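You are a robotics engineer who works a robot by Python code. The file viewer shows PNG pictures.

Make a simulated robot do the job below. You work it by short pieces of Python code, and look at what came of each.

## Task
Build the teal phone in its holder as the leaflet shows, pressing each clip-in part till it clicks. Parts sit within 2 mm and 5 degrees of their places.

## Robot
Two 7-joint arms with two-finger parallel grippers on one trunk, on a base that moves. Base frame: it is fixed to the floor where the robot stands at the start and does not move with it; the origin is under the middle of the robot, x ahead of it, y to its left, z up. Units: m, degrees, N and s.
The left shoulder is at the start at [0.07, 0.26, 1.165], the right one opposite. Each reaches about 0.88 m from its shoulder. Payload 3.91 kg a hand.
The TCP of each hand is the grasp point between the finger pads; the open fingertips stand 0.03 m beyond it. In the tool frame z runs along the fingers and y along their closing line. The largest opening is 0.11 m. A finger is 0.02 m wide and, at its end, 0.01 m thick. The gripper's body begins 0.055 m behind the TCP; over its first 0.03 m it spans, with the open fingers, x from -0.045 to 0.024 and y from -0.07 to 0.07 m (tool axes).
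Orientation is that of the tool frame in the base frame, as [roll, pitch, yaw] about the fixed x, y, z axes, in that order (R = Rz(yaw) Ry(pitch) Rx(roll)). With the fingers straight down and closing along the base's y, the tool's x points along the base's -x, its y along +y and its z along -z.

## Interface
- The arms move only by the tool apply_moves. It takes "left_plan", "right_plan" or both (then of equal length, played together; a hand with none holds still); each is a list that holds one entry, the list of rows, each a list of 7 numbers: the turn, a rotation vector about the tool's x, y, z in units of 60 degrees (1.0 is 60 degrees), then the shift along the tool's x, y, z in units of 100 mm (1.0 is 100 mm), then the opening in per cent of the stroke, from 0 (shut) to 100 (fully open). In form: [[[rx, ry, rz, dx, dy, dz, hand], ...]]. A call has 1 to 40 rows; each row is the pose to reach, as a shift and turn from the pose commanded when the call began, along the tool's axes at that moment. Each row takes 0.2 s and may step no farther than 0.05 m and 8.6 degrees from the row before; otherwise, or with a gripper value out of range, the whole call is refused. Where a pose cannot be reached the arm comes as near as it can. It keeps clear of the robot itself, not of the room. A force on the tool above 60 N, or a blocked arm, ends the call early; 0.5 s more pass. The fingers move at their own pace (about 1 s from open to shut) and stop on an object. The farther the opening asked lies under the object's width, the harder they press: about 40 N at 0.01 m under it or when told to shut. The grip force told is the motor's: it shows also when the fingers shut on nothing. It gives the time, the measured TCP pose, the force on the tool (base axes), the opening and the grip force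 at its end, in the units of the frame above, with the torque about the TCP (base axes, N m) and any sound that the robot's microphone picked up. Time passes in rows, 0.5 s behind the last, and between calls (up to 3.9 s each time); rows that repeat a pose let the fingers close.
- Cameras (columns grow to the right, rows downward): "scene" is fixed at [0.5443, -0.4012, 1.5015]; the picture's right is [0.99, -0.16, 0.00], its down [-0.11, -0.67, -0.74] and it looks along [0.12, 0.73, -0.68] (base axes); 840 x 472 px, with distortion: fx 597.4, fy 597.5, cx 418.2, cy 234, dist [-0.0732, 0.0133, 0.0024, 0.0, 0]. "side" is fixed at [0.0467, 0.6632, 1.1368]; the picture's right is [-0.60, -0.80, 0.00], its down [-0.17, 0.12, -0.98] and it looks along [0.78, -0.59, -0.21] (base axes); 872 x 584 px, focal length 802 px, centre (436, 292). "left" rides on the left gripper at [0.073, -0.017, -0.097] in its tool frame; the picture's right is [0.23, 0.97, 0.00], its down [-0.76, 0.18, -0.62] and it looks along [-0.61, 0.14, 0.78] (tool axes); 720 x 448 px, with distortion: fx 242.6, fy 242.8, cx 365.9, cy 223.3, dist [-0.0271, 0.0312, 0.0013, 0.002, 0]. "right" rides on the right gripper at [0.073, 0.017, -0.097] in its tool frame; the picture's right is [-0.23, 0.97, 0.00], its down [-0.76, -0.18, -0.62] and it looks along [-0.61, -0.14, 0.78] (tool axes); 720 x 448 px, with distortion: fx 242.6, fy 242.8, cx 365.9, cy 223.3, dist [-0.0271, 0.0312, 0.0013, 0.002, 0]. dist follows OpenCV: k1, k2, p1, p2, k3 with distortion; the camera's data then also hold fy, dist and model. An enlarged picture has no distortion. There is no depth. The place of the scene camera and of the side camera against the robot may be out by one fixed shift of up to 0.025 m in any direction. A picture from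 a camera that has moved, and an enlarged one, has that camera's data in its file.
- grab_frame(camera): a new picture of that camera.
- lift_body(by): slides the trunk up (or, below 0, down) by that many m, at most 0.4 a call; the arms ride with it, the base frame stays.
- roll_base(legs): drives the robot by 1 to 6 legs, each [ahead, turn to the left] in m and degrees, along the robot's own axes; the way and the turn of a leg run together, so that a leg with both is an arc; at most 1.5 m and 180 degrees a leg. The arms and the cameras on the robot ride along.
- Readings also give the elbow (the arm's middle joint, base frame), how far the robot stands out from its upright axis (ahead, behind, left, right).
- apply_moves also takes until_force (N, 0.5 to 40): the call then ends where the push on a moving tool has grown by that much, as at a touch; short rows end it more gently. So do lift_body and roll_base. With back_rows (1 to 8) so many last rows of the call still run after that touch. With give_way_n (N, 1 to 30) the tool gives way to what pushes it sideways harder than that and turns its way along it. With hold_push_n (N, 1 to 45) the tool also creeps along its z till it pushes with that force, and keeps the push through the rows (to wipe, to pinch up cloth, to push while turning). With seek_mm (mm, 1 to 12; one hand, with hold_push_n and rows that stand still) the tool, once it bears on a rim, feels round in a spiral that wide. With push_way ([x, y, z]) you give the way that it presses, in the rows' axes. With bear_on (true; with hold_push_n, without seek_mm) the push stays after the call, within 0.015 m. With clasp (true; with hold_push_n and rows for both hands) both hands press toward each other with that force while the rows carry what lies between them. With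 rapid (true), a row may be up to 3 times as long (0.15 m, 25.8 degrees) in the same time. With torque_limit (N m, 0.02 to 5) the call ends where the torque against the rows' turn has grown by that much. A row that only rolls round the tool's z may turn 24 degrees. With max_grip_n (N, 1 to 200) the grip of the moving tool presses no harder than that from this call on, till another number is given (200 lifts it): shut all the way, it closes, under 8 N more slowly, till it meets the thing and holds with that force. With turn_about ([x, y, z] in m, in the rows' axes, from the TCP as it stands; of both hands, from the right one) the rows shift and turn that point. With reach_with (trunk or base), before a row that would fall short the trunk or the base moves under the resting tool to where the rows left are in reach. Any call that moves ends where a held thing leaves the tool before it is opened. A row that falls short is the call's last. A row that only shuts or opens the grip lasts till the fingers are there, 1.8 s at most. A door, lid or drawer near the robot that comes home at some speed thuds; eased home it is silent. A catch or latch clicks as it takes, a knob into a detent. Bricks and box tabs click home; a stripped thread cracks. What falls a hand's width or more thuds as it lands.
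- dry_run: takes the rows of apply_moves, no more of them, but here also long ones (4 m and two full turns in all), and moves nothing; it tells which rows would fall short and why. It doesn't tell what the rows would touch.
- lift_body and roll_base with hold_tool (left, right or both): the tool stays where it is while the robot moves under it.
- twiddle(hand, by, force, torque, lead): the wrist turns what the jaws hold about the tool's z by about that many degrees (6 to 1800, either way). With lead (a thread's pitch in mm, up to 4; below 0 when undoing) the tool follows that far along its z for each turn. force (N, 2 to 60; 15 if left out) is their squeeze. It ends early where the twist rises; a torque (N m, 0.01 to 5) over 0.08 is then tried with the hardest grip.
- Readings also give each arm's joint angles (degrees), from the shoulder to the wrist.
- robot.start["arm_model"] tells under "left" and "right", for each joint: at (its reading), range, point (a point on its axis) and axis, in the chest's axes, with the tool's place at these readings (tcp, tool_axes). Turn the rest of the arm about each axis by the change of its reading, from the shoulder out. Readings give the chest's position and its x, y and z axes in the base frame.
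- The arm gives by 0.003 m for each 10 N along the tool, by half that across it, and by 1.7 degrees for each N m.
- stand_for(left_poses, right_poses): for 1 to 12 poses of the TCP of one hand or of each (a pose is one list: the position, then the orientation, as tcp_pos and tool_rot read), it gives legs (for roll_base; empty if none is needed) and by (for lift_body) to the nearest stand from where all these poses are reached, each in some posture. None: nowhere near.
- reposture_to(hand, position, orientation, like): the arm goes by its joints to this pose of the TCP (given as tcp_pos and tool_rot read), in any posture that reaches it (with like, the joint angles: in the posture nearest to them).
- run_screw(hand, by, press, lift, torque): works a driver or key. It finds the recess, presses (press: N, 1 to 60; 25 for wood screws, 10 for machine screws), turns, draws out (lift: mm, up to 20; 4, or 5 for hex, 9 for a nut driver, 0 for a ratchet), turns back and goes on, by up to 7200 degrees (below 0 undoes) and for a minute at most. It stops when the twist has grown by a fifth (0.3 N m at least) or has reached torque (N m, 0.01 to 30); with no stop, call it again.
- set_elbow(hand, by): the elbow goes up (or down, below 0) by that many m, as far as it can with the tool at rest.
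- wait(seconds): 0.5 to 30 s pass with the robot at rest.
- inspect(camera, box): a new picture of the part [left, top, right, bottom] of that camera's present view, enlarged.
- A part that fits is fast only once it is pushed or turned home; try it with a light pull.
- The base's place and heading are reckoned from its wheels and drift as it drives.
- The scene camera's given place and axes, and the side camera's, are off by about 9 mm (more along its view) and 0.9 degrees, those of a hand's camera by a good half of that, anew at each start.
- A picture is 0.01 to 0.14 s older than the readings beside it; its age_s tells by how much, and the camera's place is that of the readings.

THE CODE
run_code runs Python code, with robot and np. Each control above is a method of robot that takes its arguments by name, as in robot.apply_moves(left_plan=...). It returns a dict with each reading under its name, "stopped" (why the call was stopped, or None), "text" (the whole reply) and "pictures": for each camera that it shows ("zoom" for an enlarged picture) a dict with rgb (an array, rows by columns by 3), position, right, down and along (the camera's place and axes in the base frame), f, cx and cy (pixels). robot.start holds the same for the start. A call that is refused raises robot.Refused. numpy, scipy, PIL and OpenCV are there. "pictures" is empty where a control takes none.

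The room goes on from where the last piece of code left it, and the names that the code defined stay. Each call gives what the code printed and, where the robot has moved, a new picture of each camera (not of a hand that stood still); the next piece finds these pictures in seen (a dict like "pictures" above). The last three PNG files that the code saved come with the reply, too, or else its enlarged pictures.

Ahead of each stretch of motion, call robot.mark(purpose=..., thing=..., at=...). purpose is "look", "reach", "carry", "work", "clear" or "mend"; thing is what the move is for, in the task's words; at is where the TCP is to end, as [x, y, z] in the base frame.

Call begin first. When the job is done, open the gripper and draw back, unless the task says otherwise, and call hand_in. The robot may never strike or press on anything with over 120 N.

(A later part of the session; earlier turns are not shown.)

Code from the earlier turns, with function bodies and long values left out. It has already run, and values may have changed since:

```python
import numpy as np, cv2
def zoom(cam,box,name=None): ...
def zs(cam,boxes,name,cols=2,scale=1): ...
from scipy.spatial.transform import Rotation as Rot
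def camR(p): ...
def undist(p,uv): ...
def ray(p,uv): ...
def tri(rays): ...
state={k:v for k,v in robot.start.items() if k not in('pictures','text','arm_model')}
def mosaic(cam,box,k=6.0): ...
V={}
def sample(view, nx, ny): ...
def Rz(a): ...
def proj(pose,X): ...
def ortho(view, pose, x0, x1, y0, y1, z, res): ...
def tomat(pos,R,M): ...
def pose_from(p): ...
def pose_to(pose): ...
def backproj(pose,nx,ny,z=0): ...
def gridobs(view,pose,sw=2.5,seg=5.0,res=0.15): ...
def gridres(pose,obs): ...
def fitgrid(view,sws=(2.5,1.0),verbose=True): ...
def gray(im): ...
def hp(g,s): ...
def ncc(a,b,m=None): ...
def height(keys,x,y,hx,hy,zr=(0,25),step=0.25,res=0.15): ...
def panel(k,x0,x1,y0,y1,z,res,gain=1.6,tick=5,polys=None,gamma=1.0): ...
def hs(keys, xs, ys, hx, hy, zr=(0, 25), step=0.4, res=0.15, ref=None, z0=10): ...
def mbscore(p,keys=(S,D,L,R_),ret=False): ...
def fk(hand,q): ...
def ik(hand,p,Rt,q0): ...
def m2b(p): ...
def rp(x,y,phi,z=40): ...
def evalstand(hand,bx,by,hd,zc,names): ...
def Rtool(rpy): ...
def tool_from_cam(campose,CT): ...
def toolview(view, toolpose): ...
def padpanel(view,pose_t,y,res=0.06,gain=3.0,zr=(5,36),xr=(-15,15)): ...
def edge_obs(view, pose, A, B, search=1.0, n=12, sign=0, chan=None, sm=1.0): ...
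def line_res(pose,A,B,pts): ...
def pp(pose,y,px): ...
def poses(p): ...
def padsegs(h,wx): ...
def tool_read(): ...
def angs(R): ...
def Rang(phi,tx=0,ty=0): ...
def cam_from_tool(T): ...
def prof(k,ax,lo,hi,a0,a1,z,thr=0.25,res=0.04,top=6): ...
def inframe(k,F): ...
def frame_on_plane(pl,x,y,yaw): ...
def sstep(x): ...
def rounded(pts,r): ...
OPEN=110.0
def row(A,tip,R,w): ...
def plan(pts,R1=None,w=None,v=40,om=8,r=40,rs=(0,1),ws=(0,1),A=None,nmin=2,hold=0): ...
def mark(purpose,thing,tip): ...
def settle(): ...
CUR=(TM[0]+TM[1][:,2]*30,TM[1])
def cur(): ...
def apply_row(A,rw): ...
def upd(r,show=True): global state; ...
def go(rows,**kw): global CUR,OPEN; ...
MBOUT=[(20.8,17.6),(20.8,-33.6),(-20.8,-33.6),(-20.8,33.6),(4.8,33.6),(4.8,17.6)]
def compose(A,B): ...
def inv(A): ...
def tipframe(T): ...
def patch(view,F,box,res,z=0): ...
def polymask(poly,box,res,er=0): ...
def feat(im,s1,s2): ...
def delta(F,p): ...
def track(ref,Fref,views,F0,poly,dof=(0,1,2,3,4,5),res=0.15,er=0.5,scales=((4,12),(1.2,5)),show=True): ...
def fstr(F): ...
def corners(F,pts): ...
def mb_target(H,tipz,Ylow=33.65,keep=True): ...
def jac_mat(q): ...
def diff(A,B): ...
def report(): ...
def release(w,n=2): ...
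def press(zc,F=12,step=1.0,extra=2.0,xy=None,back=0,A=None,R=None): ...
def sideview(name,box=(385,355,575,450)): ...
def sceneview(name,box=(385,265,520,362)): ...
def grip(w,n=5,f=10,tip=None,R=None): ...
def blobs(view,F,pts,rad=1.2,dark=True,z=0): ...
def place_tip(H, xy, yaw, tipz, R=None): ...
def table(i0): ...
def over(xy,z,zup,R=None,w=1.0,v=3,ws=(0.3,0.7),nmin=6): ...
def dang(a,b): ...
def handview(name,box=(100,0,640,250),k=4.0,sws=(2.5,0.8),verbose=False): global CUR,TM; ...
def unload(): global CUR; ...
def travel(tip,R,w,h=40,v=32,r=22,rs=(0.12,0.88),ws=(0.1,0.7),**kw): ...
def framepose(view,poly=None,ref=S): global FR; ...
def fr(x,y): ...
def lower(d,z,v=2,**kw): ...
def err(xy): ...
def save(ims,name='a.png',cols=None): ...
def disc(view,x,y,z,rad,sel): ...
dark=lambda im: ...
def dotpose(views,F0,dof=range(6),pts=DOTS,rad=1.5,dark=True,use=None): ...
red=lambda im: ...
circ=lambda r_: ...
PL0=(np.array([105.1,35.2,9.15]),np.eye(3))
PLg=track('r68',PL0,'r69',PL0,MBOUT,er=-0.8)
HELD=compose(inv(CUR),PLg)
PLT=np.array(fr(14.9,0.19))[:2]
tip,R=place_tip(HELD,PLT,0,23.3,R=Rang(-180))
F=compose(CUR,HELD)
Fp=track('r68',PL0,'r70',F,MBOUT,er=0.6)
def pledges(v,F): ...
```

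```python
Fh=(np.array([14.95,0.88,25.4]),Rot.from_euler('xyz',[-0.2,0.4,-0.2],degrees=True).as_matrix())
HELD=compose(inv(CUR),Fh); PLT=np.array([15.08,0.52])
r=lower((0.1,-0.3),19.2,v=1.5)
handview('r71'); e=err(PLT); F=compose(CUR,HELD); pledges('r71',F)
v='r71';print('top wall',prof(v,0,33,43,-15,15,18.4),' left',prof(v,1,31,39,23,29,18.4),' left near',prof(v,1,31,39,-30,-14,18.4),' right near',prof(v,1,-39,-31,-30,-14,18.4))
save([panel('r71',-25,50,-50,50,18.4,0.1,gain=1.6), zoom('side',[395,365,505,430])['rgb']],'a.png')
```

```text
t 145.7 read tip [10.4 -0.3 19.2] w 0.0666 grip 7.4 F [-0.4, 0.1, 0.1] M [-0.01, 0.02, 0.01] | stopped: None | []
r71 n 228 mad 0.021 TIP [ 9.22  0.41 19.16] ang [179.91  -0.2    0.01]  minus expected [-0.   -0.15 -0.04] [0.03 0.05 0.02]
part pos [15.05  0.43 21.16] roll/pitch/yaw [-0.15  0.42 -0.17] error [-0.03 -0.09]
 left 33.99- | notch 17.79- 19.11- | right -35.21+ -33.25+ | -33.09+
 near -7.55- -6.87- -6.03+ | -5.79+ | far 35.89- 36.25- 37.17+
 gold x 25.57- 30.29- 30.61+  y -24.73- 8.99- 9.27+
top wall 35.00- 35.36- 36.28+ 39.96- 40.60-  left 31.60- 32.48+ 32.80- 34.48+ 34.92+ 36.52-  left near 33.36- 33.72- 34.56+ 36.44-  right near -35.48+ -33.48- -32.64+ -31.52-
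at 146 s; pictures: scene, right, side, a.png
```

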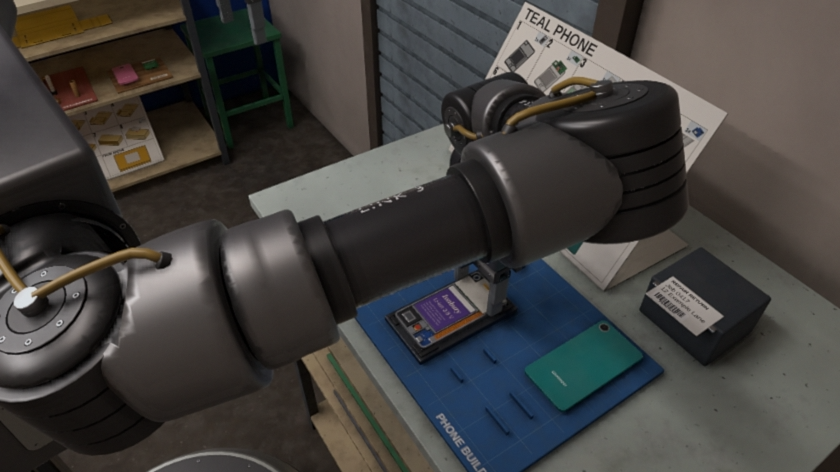

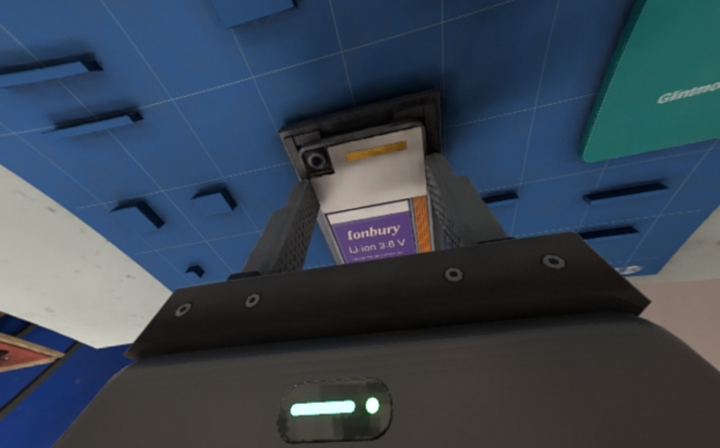

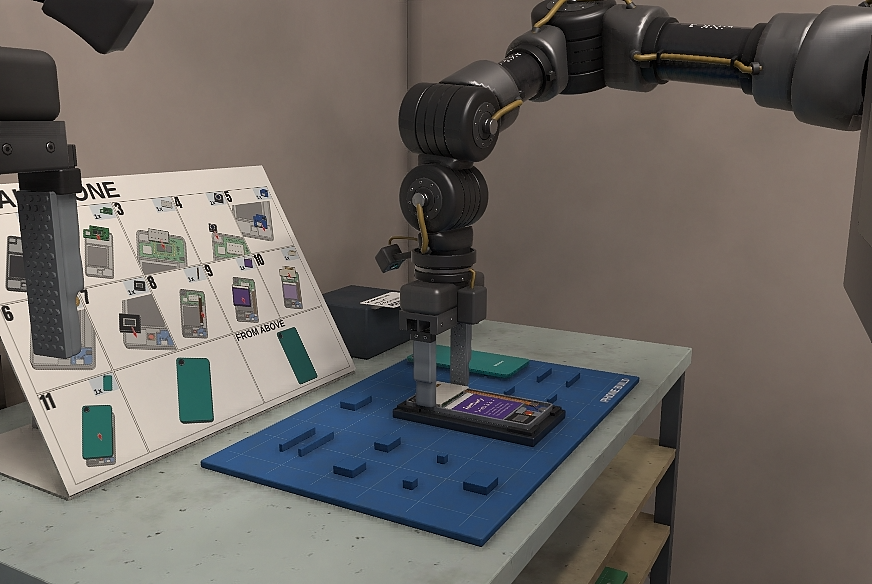

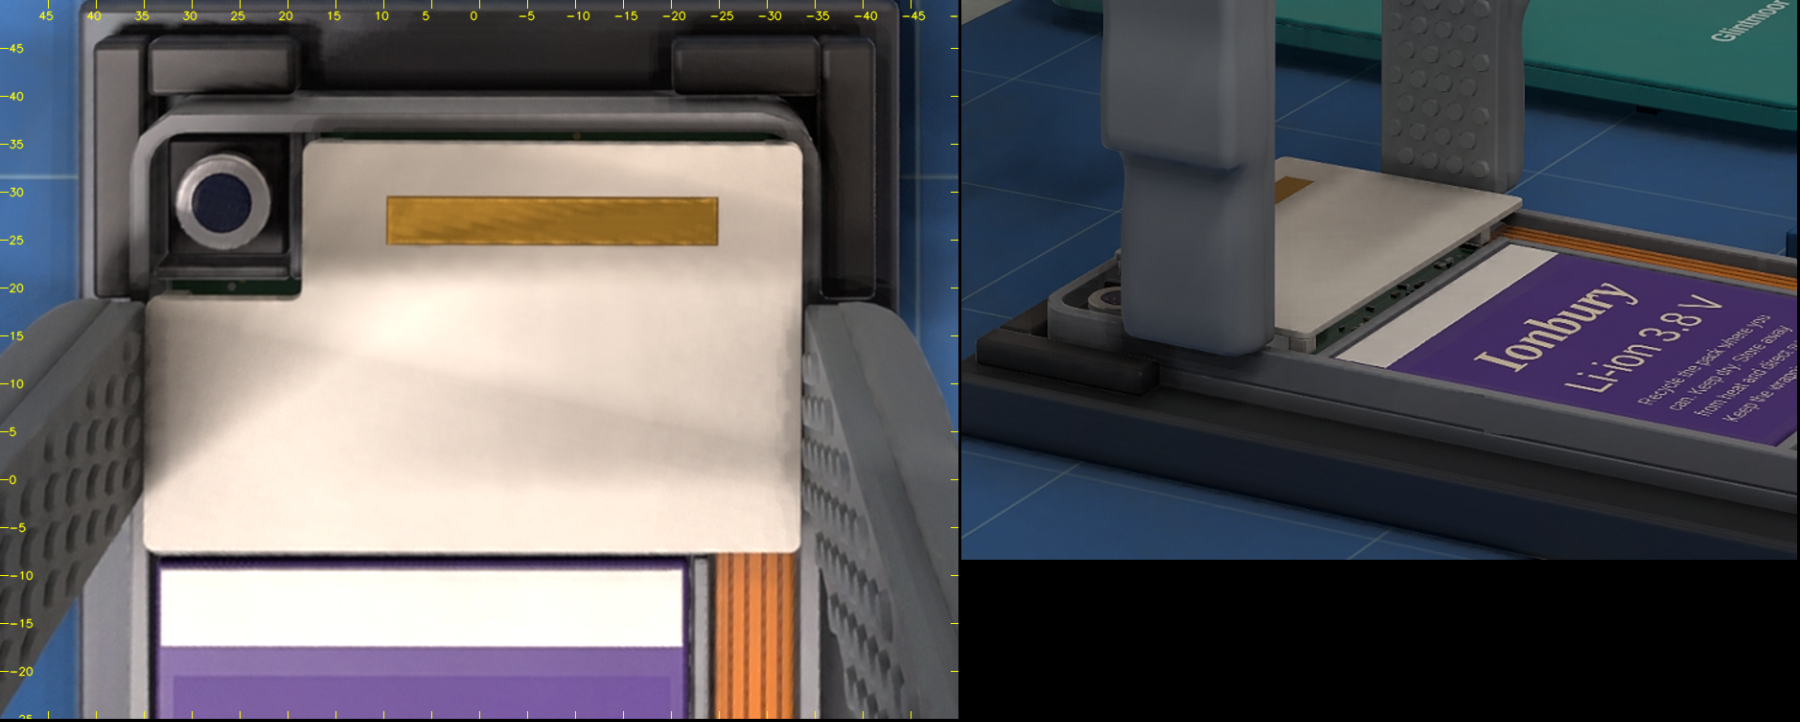

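```python
r=release(72,n=3)
handview('r72')
F0=(np.array([15.08,0.52,19.4]),np.eye(3))
pledges('r72',F0)
Fp=track('r71',F,'r72',F0,MBOUT,er=0.6)
save([panel('r72',-25,50,-50,50,18.4,0.1,gain=1.6), zoom('side',[395,365,505,430])['rgb']],'a.png')
```

```text
t 146.7 read tip [10.6 -0.2 18.9] w 0.0718 grip 0.1 F [0.7, 0.9, -0.4] M [-0.02, -0.01, 0.0] | stopped: None | ['right_mean force: [-0.03, -0.13, 0.07]']
r72 n 225 mad 0.022 TIP [ 9.35  0.61 18.86] ang [179.9   -0.21   0.02]  minus expected [ 0.14  0.2  -0.31] [-0.   -0.01  0.01]
 left 34.12- 34.52+ | notch 18.00- 19.56- | right -35.36+ -33.44- -33.04+ | -35.28+ -33.36- -32.88+
 near -7.20+ -6.04- -5.28+ | -5.60+ | far 35.96- 36.60+
 gold x 25.64- 30.36- 30.68+  y -24.48- 9.24- 9.48+
track d [ 0.05  0.1   0.   -0.4   0.41 -0.11] ncc 0.90 -> pos [15.13  0.62 19.4 ] roll/pitch/yaw [-0.4   0.41 -0.11]
at 147 s; pictures: scene, right, side, a.png
```

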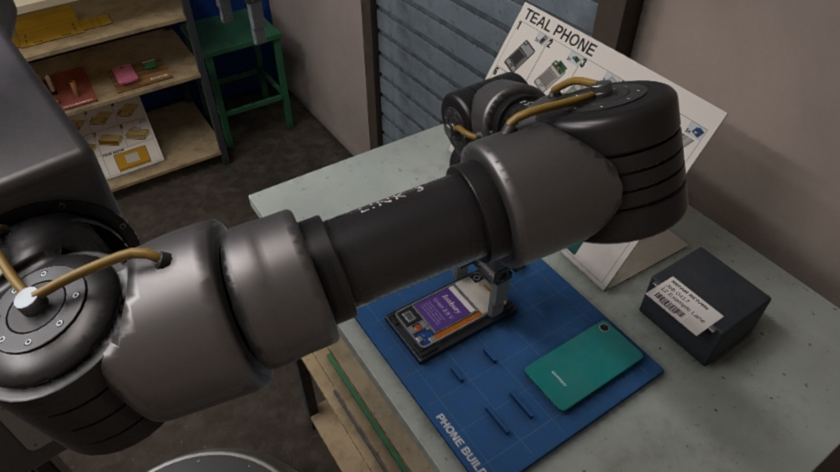

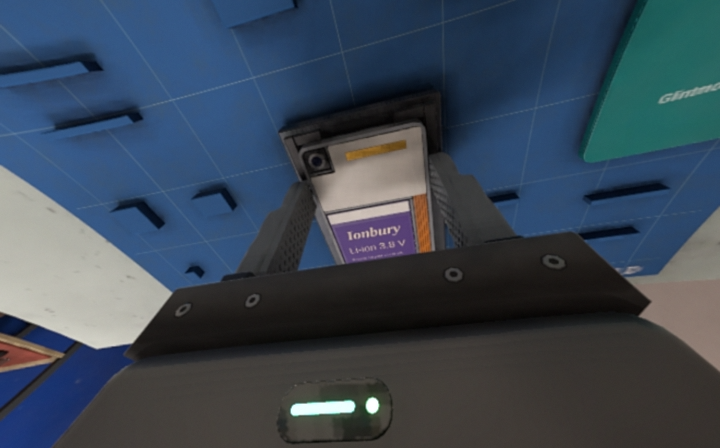

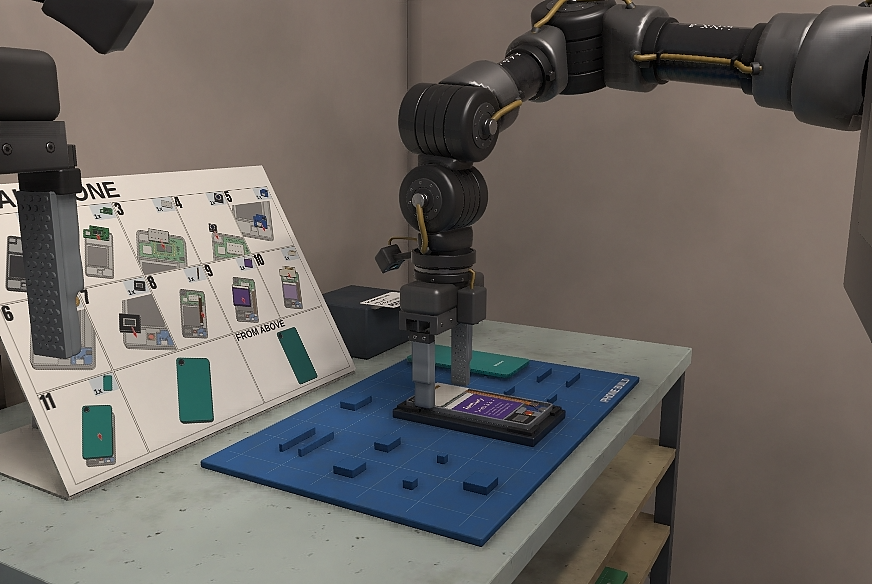

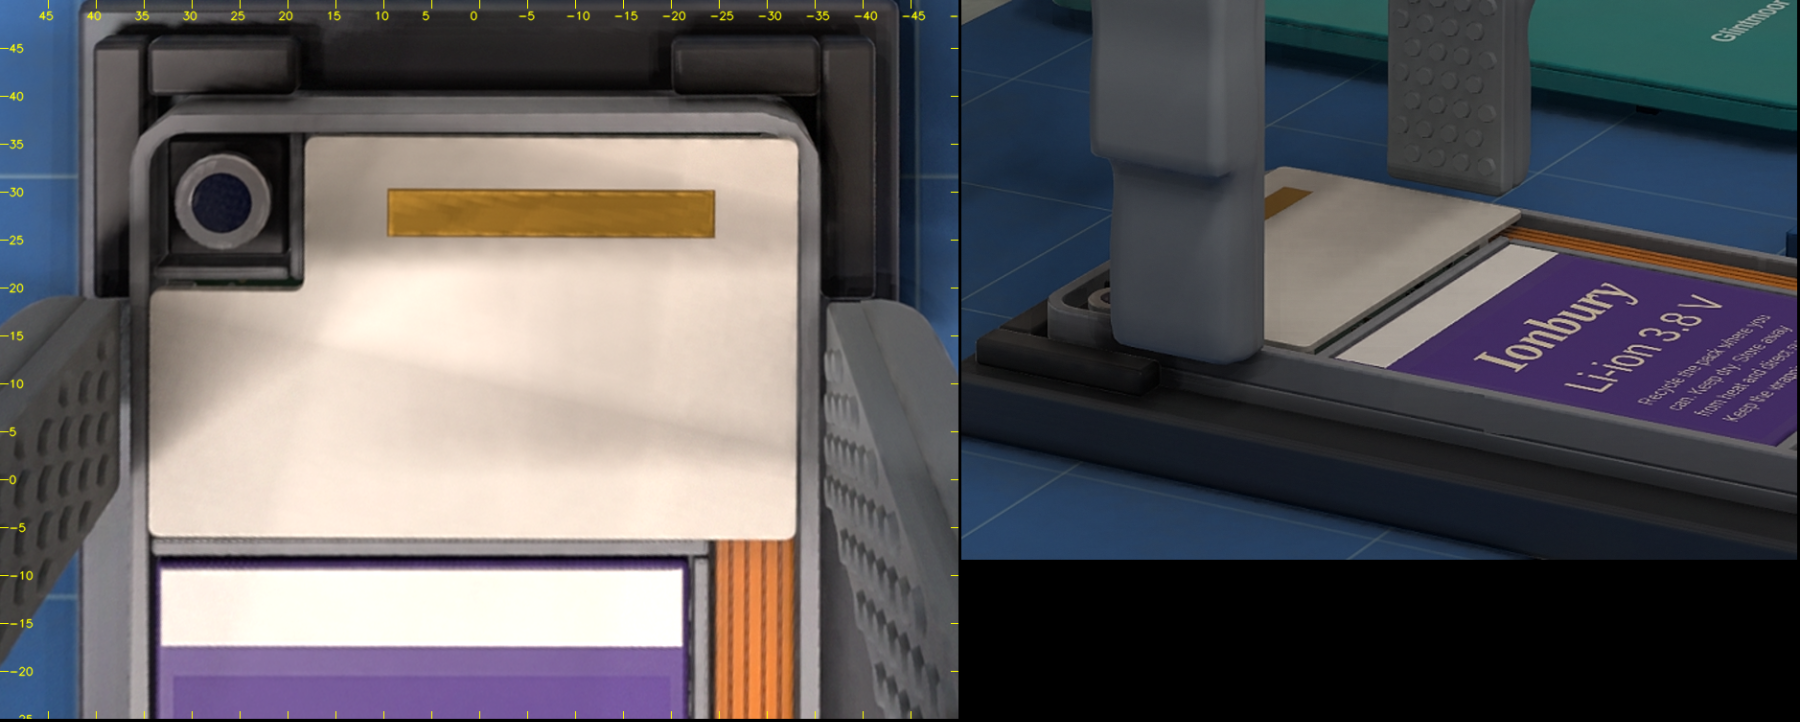

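```python
mark('work','beige plate',[14.5,0,18])
r=over((14.5,0),23.0,26,ws=(0.3,0.6),nmin=7)
print(OPEN, state['right_gripper_width'])
if state['right_gripper_width']<0.006:
    r=press(19.4,16,extra=4)
    print(r['text'])
handview('r73')
pledges('r73',(np.array([15.08,0.52,17.9]),np.eye(3)))
save([panel('r73',-25,50,-50,50,18.4,0.1,gain=1.6), zoom('side',[395,365,505,430])['rgb']],'a.png')
```

```text
t 148.5 read tip [15.5  0.5 23.2] w 0.0 grip 31.2 F [0.3, -0.2, 0.2] M [0.0, 0.01, 0.0] | stopped: None | []
1.0 0.0
t 151.1 read tip [14.4  0.1 17.2] w 0.0 grip 30.7 F [1.4, -1.3, 13.6] M [-0.06, -0.03, 0.01] | stopped: None | ['heard: snap']
t: 151.1
left_tcp_pos: [0.3964, 0.6517, 1.0535]
left_tool_rot: [180.0, 0.1, -148.2]
left_ft_force: [-0.3, 0.2, -0.2]
left_moment: [-0.01, 0.04, 0.02]
left_gripper_width: 0.1099
left_grasp_force: 0.0
left_joint angles: [128.5, 47.0, -121.4, 100.8, -83.9, 24.5, 137.9]
left_elbow: [0.1579, 0.6508, 1.3239]
right_tcp_pos: [0.7222, 0.1627, 0.8554]
right_tool_rot: [179.6, -0.3, 24.1]
right_ft_force: [1.4, -1.3, 13.6]
right_moment: [-0.06, -0.03, 0.01]
right_gripper_width: 0.0
right_grasp_force: 30.7
right_joint angles: [100.3, 23.6, -116.7, 100.7, -66.4, 5.0, -6.3]
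right_elbow: [0.7405, -0.0535, 1.2144]
right joints allow a turn about the tool's z of: [180.0, -170.0]
trunk travel left (down, up): [-0.673, 0.267]
robot x, y, heading: [0.1744, 0.0511, 32.0]
stands out: [0.618, 0.284, 0.601, 0.461]
chest position: [0.1783, 0.0508, 1.1621]
chest axes: [[0.8491, 0.5283, 0.0013], [-0.5283, 0.8491, -0.0003], [-0.0013, -0.0004, 1.0]]
heard: snap
r73 n 187 mad 0.039 TIP [14.61  0.86 17.64] ang [179.92  -0.34  -0.2 ]  minus expected [0.11 0.86 7.04] [ 0.02 -0.12 -0.22]
 left 34.16- 34.64+ | notch 18.04- 18.56+ 19.84- | right -35.36+ -33.52- -33.04+ | -35.36+ -33.52- -32.92+
 near -6.28- -5.52+ | -5.84+ | far 35.76- 36.12+
 gold x 25.40- 25.64+ 30.56+  y -24.52- -24.20+ 9.28- 9.56+
at 151 s; pictures: scene, right, side, a.png
```

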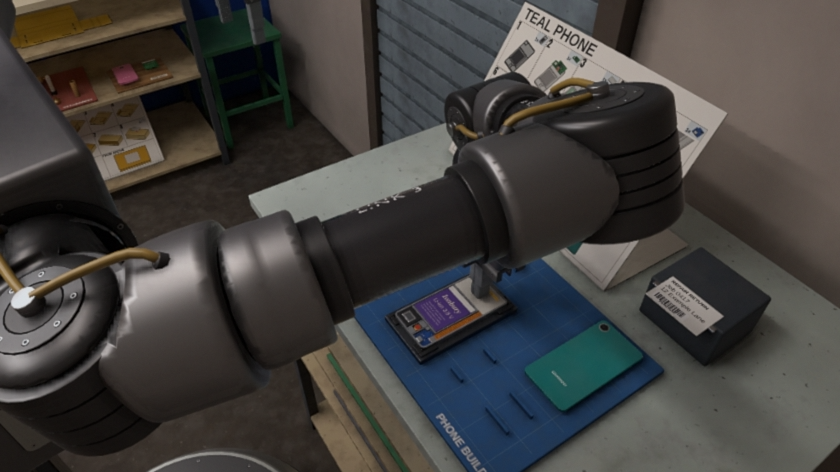

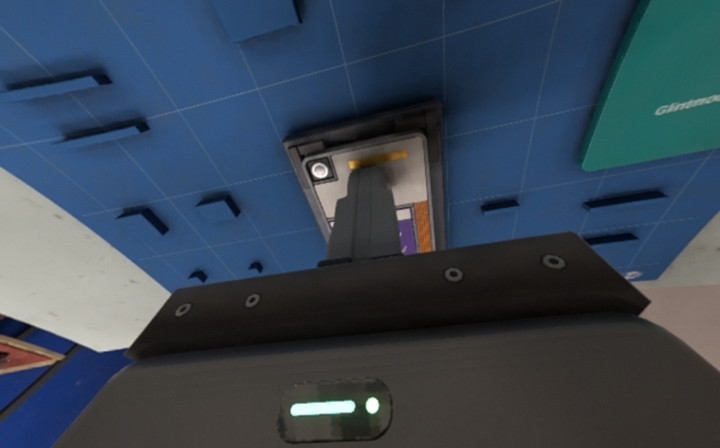

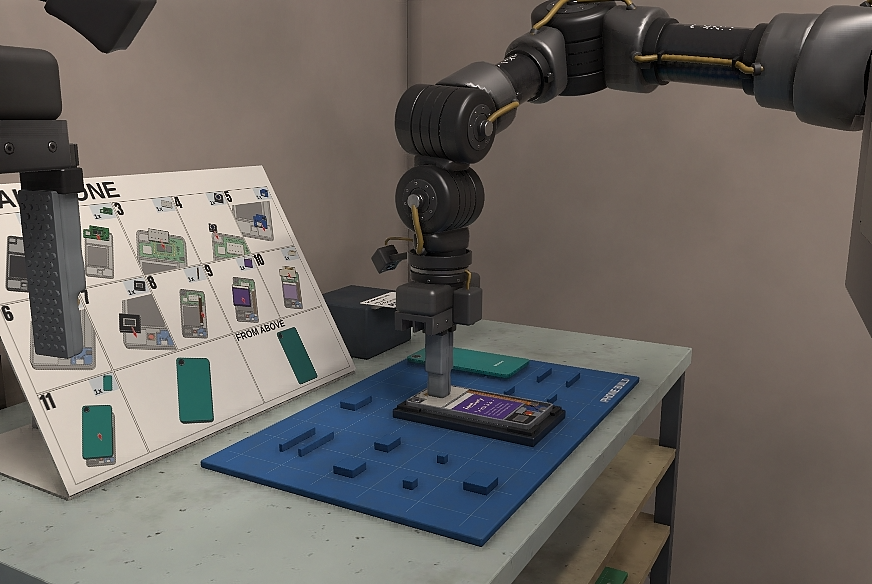

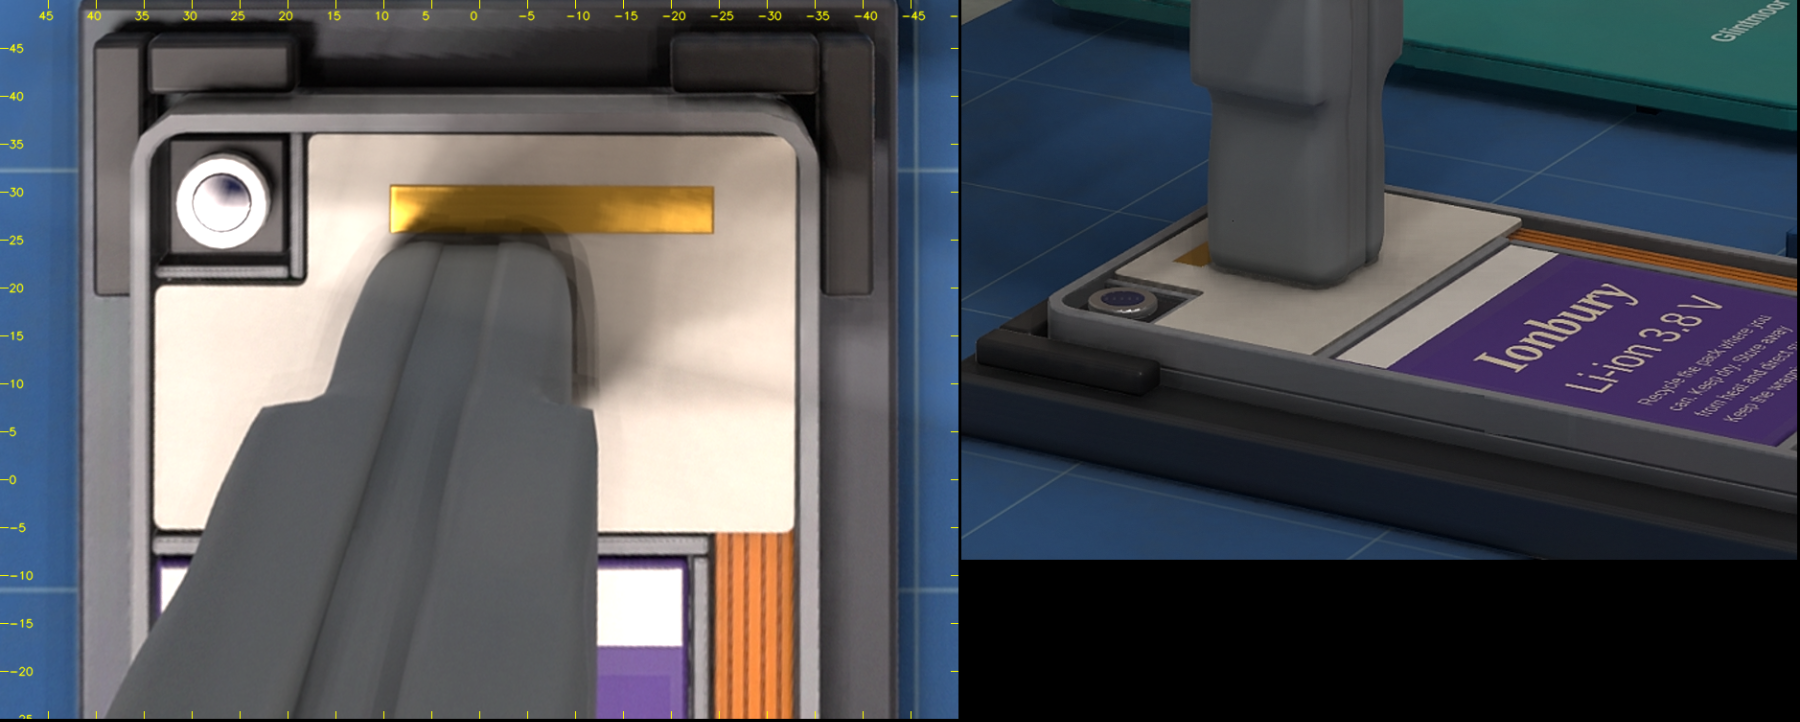

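```python
CUR73=CUR
v=mosaic('right',(480,0,720,230),4.0); v['pose']=V['r73']['pose']; V['r73b']=v
sceneview('c73',box=(505,305,665,425))
sideview('s73',box=(395,335,545,390))
ims=[panel(k,-25,150,-215,-115,9.5,0.2,gain=1.8,tick=10) for k in ('r1','r73b','c73','s73')]
save(ims,'a.png',cols=4)
save([zoom('side',[55,365,135,480])['rgb'],zoom('side',[160,315,335,440])['rgb']],'b.png')
save([zoom('side',[395,335,545,390])['rgb'],zoom('scene',[505,305,665,425])['rgb']],'c.png',cols=1)
```

```text
at 151 s; pictures: a.png, b.png, c.png
```

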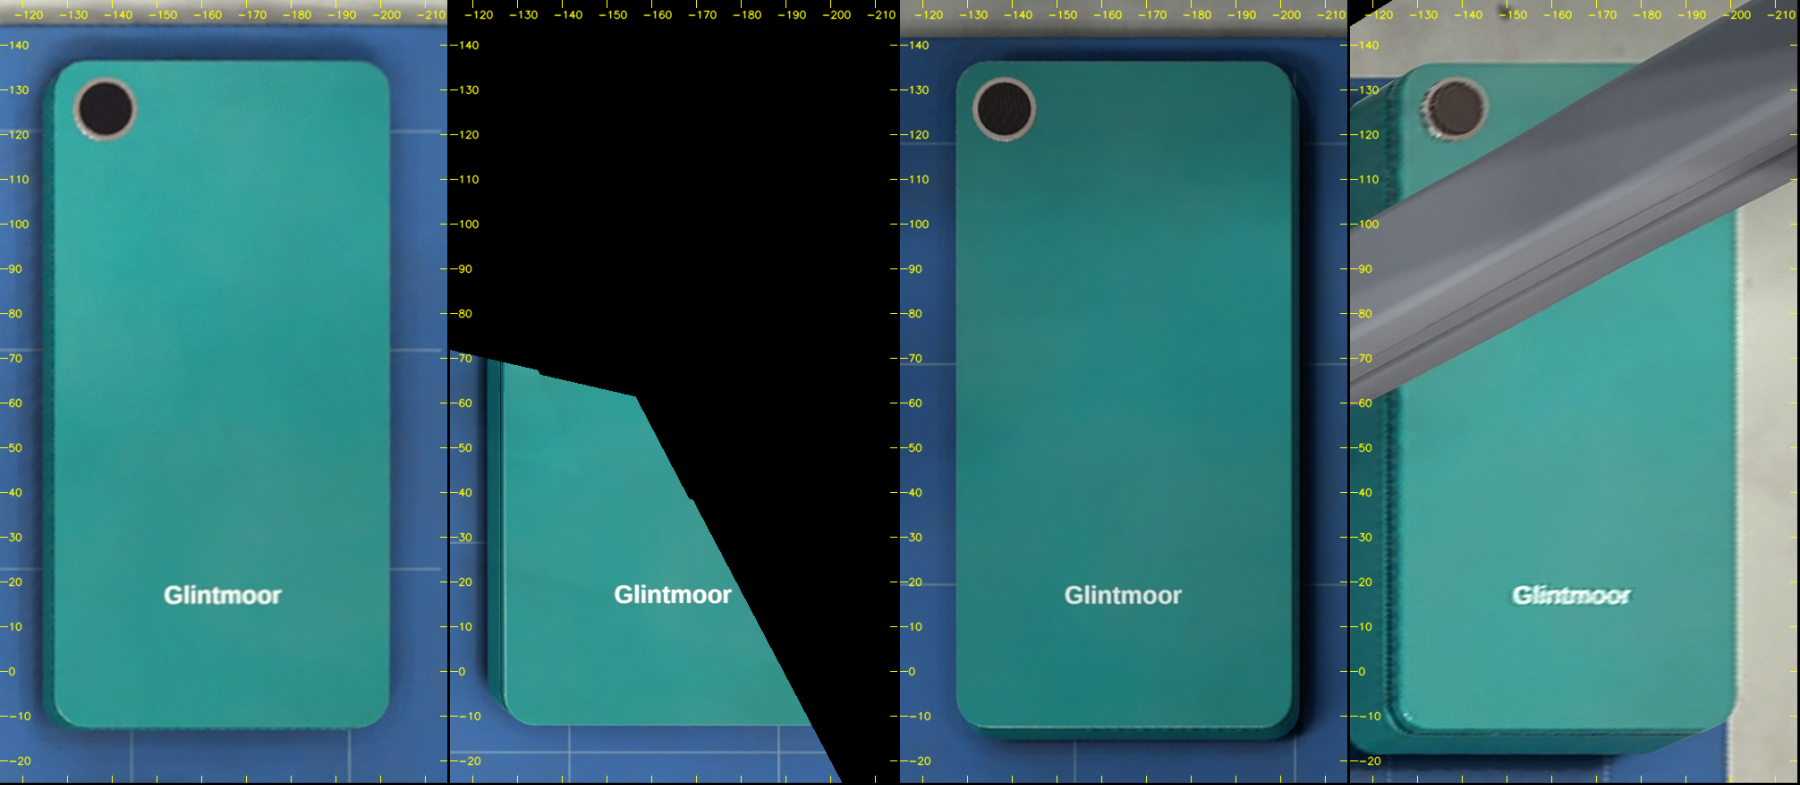

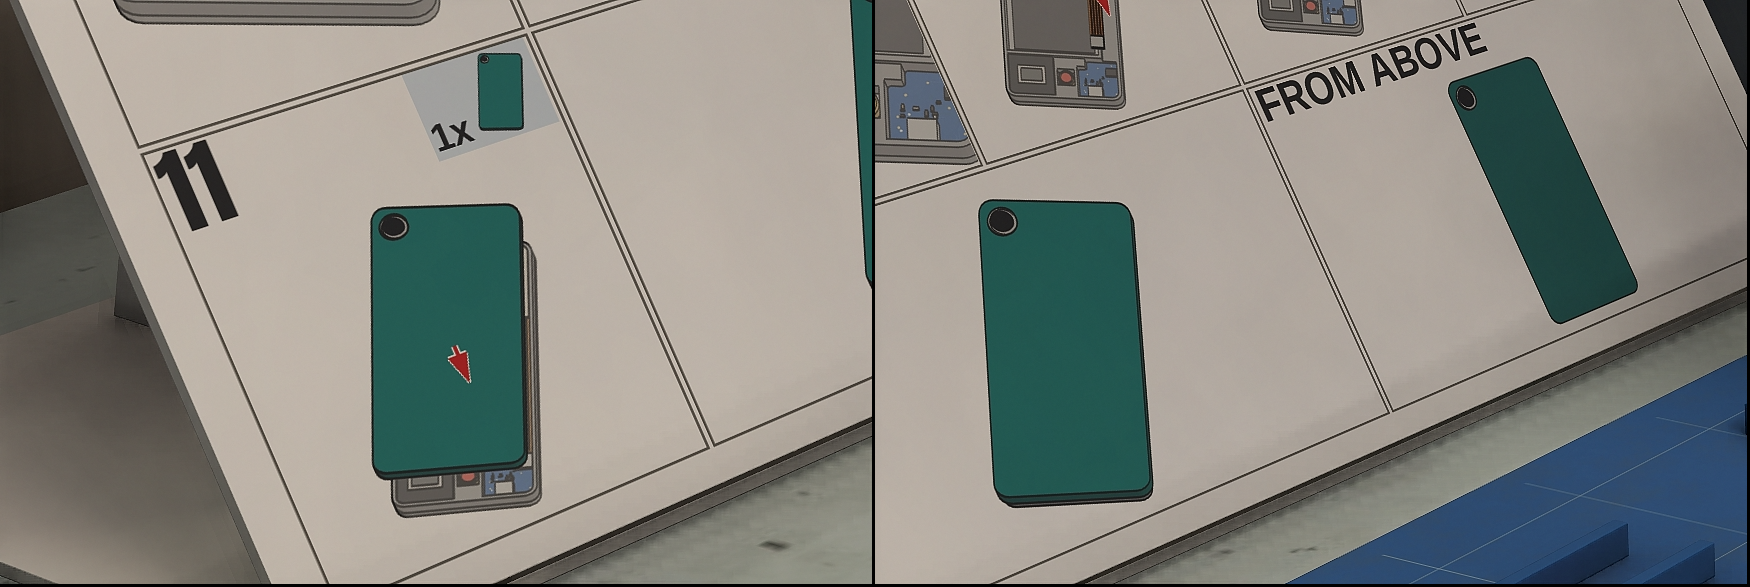

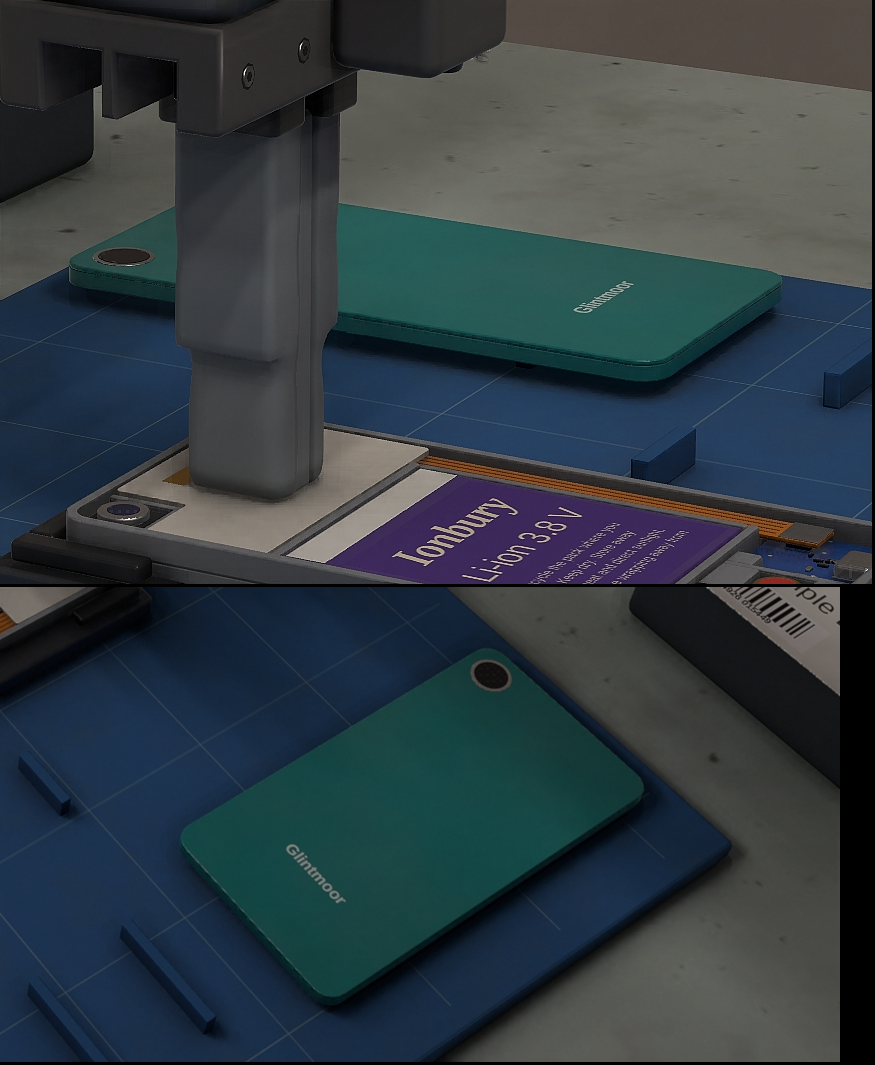

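```python
for z in (9.2,9.6,10.0):
    print('z',z)
    for k in ('r1','c73','r73b','s73'):
        print(' ',k,'left',prof(k,1,-133,-120,0,40,z,top=4),'| right',prof(k,1,-208,-196,0,40,z,top=3) if k!='r73b' else '','| near',prof(k,0,-20,-8,-185,-140,z,top=4),'| far',prof(k,0,131,141,-170,-145,z,top=2) if k!='r73b' else '')
print('yaw check')
for k in ('r1','c73'):
    print(k,'left',[prof(k,1,-130,-126,a,a+20,9.5,top=1) for a in (0,50,105)],'right',[prof(k,1,-204,-199,a,a+20,9.5,top=1) for a in (0,50,105)])
# side face as an elevation picture
def elev(k,ax,c,lo,hi,z0,z1,res=0.05,gain=2.2):
    v=V[k]; s=np.arange(lo,hi,res); zz=np.arange(z1,z0,-res); Z,Sg=np.meshgrid(zz,s,indexing='ij')
    P=np.zeros(Z.shape+(3,)); P[...,ax]=c; P[...,1-ax]=Sg; P[...,2]=Z
    im,m=sample(v,*proj(v['pose'],P)); im=np.clip(im*gain,0,255).astype(np.uint8).copy()
    for z in range(int(np.ceil(z0)),int(z1)+1):
        r=int((z1-z)/res); cv2.line(im,(0,r),(10,r),(255,255,0),1); cv2.putText(im,str(z),(12,r+4),0,0.38,(255,255,0),1,cv2.LINE_AA)
    return im
sideview('s73f',box=(385,355,575,450))
save([elev('r73b',1,-127.35,-15,25,-1,13),elev('s73',1,-127.35,-15,25,-1,13),elev('c73',1,-202.2,-15,25,-1,13,gain=3),elev('c73',0,-12.5,-180,-140,-1,13,gain=3),elev('s73f',1,36.5,5,45,5,22),elev('s73f',1,36.5,-115,-75,5,22)],'a.png',cols=2)
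```

```text
z 9.2
  r1 left -127.24- -124.60- | right -202.28+ | near -13.12+ -12.44+ | far 136.68-
  c73 left -127.72+ -127.32- | right -204.12+ -203.00- -202.52+ | near -15.08+ -12.48+ -11.96- | far 136.64-
  r73b left -127.76+ -127.16- -126.36+ -123.48- | right  | near -18.60+ -18.04- -12.36+ -12.00- | far 
  s73 left -126.68- -125.08- -124.00+ -123.04- | right -203.64+ -202.24- | near -18.20+ -13.96- -13.52+ -12.44+ | far 136.48+
z 9.6
  r1 left -127.00- -124.40- | right -201.96+ | near -13.16+ -12.48+ | far 136.48-
  c73 left -127.92+ -127.52- | right -204.28+ -203.12- -202.64+ | near -15.28+ -12.72+ -12.20- | far 136.36-
  r73b left -127.44+ -126.84- -126.04+ -123.16- | right  | near -18.28+ -17.76- -12.08+ -11.72- | far 
  s73 left -125.56- -123.92- -122.84+ -121.92- | right -202.44+ -201.04- | near -18.68+ -14.44- -14.00+ -12.92+ | far 135.80+
z 10.0
  r1 left -126.76- -124.16- | right -201.68+ | near -13.20+ -12.52+ | far 136.28-
  c73 left -128.08+ -127.68- | right -204.40+ -203.24- -202.80+ | near -15.52+ -12.92+ -12.40- | far 136.04-
  r73b left -127.12+ -126.52- -125.72+ -122.84- | right  | near -18.00+ -17.48- -11.80+ -11.44- | far 
  s73 left -124.44- -122.84- -121.76+ -120.80- | right -199.84- | near -19.16+ -14.96- -14.48+ -13.40+ | far 135.12+
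yaw check
r1 left ['-127.08-', '-127.04-', '-127.04-'] right ['-202.00+', '-202.08+', '-202.04+']
c73 left ['-127.48-', '-127.44-', '-127.44-'] right ['-202.60+', '-202.28+', '-202.24+']
at 151 s; pictures: a.png
```

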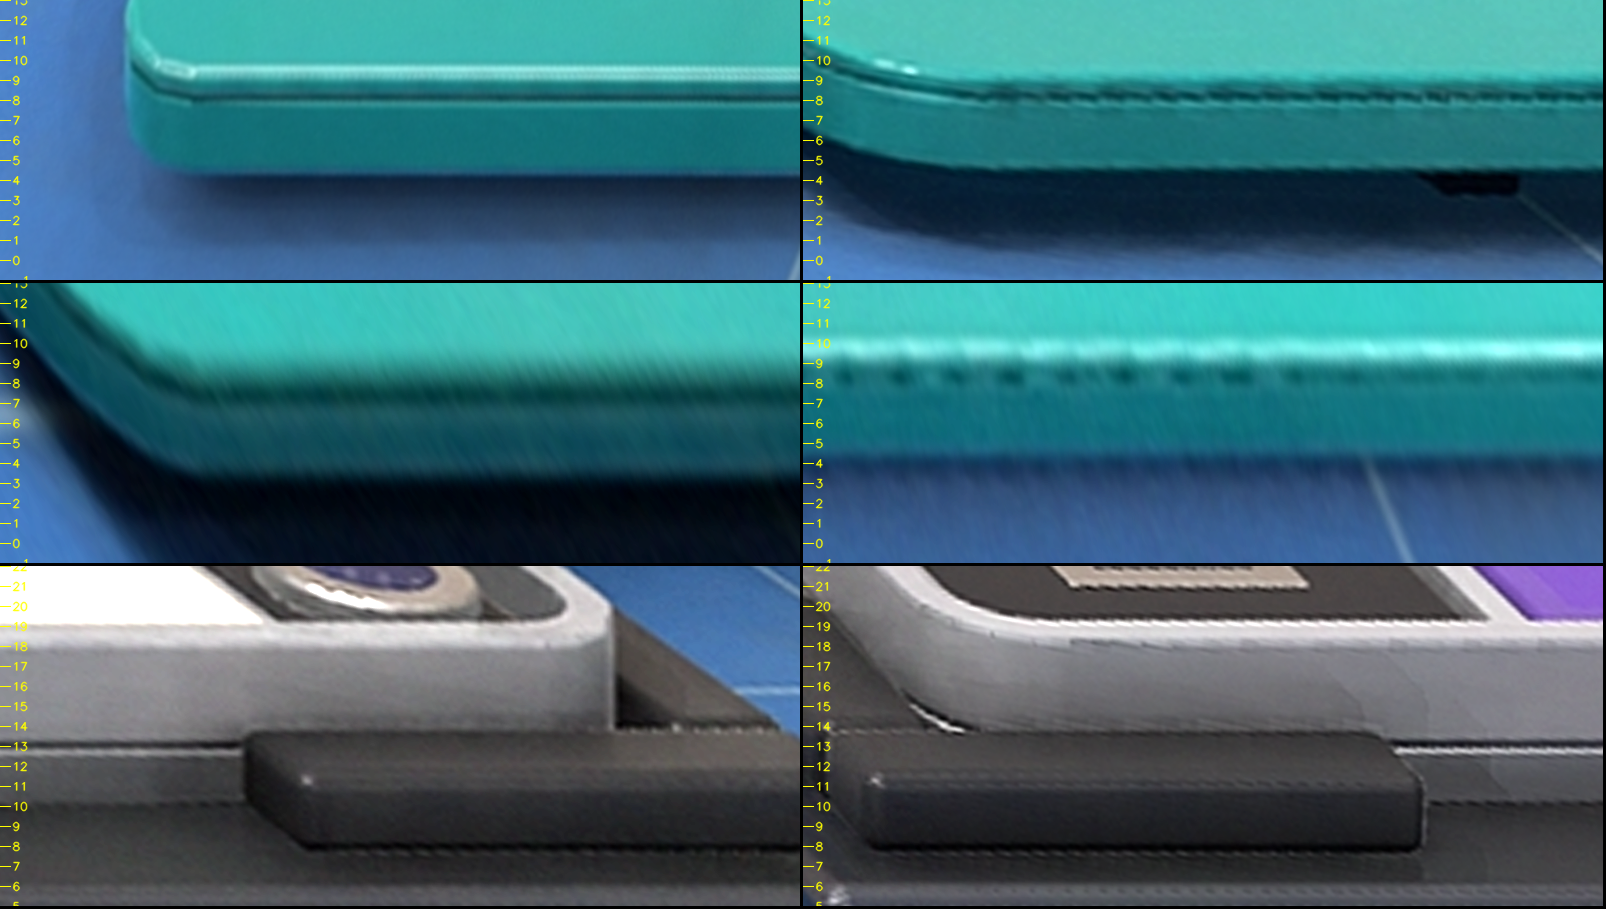

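```python
sceneview('c73f')
def fredges(k,z=18.35):
    print(k,'far',prof(k,0,33,42,-25,-10,z,top=3),'| near',prof(k,0,-112,-103,0,25,z,top=4))
    for a in (8,-40,-70,-100):
        print('  x',a,'left',prof(k,1,32,39,a,a+15,z,top=4),'| right',prof(k,1,-39,-32,a,a+15,z,top=4))
for k in ('c73f','s73f'): fredges(k)
k='r73'
print(k,'far',prof(k,0,33,42,-25,15,18.35,top=4))
for a in (18,0,-20,-40): print('  x',a,'left',prof(k,1,32,39,a,a+10,18.35,top=4),'| right',prof(k,1,-39,-32,a,a+10,18.35,top=4))
print([k for k in V.keys()])
save([panel(k,-120,50,-48,48,17.5,0.16,gain=g,tick=10) for k,g in (('c73f',2.4),('s73f',2.0),('r73',1.6))],'a.png',cols=3)
```

```text
c73f far 35.60- 36.28+ 38.36- | near -110.12+ -107.76+ -105.76- -105.24+
  x 8 left 33.88- 34.60+ 36.64- | right -35.40+ -33.64- -33.16+
  x -40 left 33.64- 34.60+ 36.72- | right -35.40+ -33.40- -32.88- -32.36+
  x -70 left 33.72- 34.64+ 36.72- | right -35.44+ -33.40- -32.68- -32.20+
  x -100 left 33.44- 34.64+ 36.76- | right -35.44+ -33.36-
s73f far 35.88- 38.40- 39.36- | near -107.64+ -105.60-
  x 8 left 33.64+ 34.52- 37.40- | right -35.56+ -33.24- -32.20+
  x -40 left 33.56- 34.40+ 36.52- 37.24- | right -36.64- -35.64+ -33.52-
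  x -70 left 34.36+ 35.00- 36.44- 37.40- | right -36.68- -35.68+ -33.60-
  x -100 left 34.32+ 34.92- | right -35.76+ -33.64-
r73 far 35.96- 36.28+ 40.16-
  x 18 left 33.88- 34.48+ 34.88+ 36.48- | right -35.48+ -33.44- -32.96+
  x 0 left 33.96- 34.48+ 34.84+ | right -35.40+ -33.44- -32.88+
  x -20 left 33.28- 34.60+ 36.36- | right -35.44+ -33.44- -32.64+
  x -40 left 32.32- 33.48- 35.76- 36.92- | right -35.48+ -33.44- -32.60+
['scene0', 'side0', 'left0', 'right0', 'sideF0', 'rightF0', 'sceneF0', 'r1', 'r2', 'r3', 'r4', 'r5', 'r6', 'r7', 'r8', 'r9', 'r10', 'r11', 'r12', 'r13', 'r14', 's14', 'c14', 'r15', 'r16', 'r17', 'r18', 'r19', 'r20', 'r21', 'r22', 'r23', 'r24', 'r25', 'c25', 'r26', 'r27', 'r28', 'r29', 'r30', 's30', 'c30', 'r31', 'r32', 'r33', 'c33', 'r34', 's34', 'r35', 'r36', 'r37', 'c37', 'r38', 'c38', 'r39', 'r40', 'r41', 'r42', 'r43', 'r44', 'c44', 'r45', 'r46', 'r47', 'r48', 'r49', 'r50', 'r51', 'r52', 'r53', 'r54', 's54', 'r55', 'r56', 'r57', 'r58', 's58', 'c58', 'r59', 'r60', 's60', 'r61', 'c61', 'r62', 'r63', 's63', 'r64', 'r65', 'r66', 'r67', 's67', 'r68', 'c68', 'r69', 'r70', 's70', 'r71', 'r72', 'r73', 'r73b', 'c73', 's73', 's73f', 'c73f']
at 151 s; pictures: a.png
```

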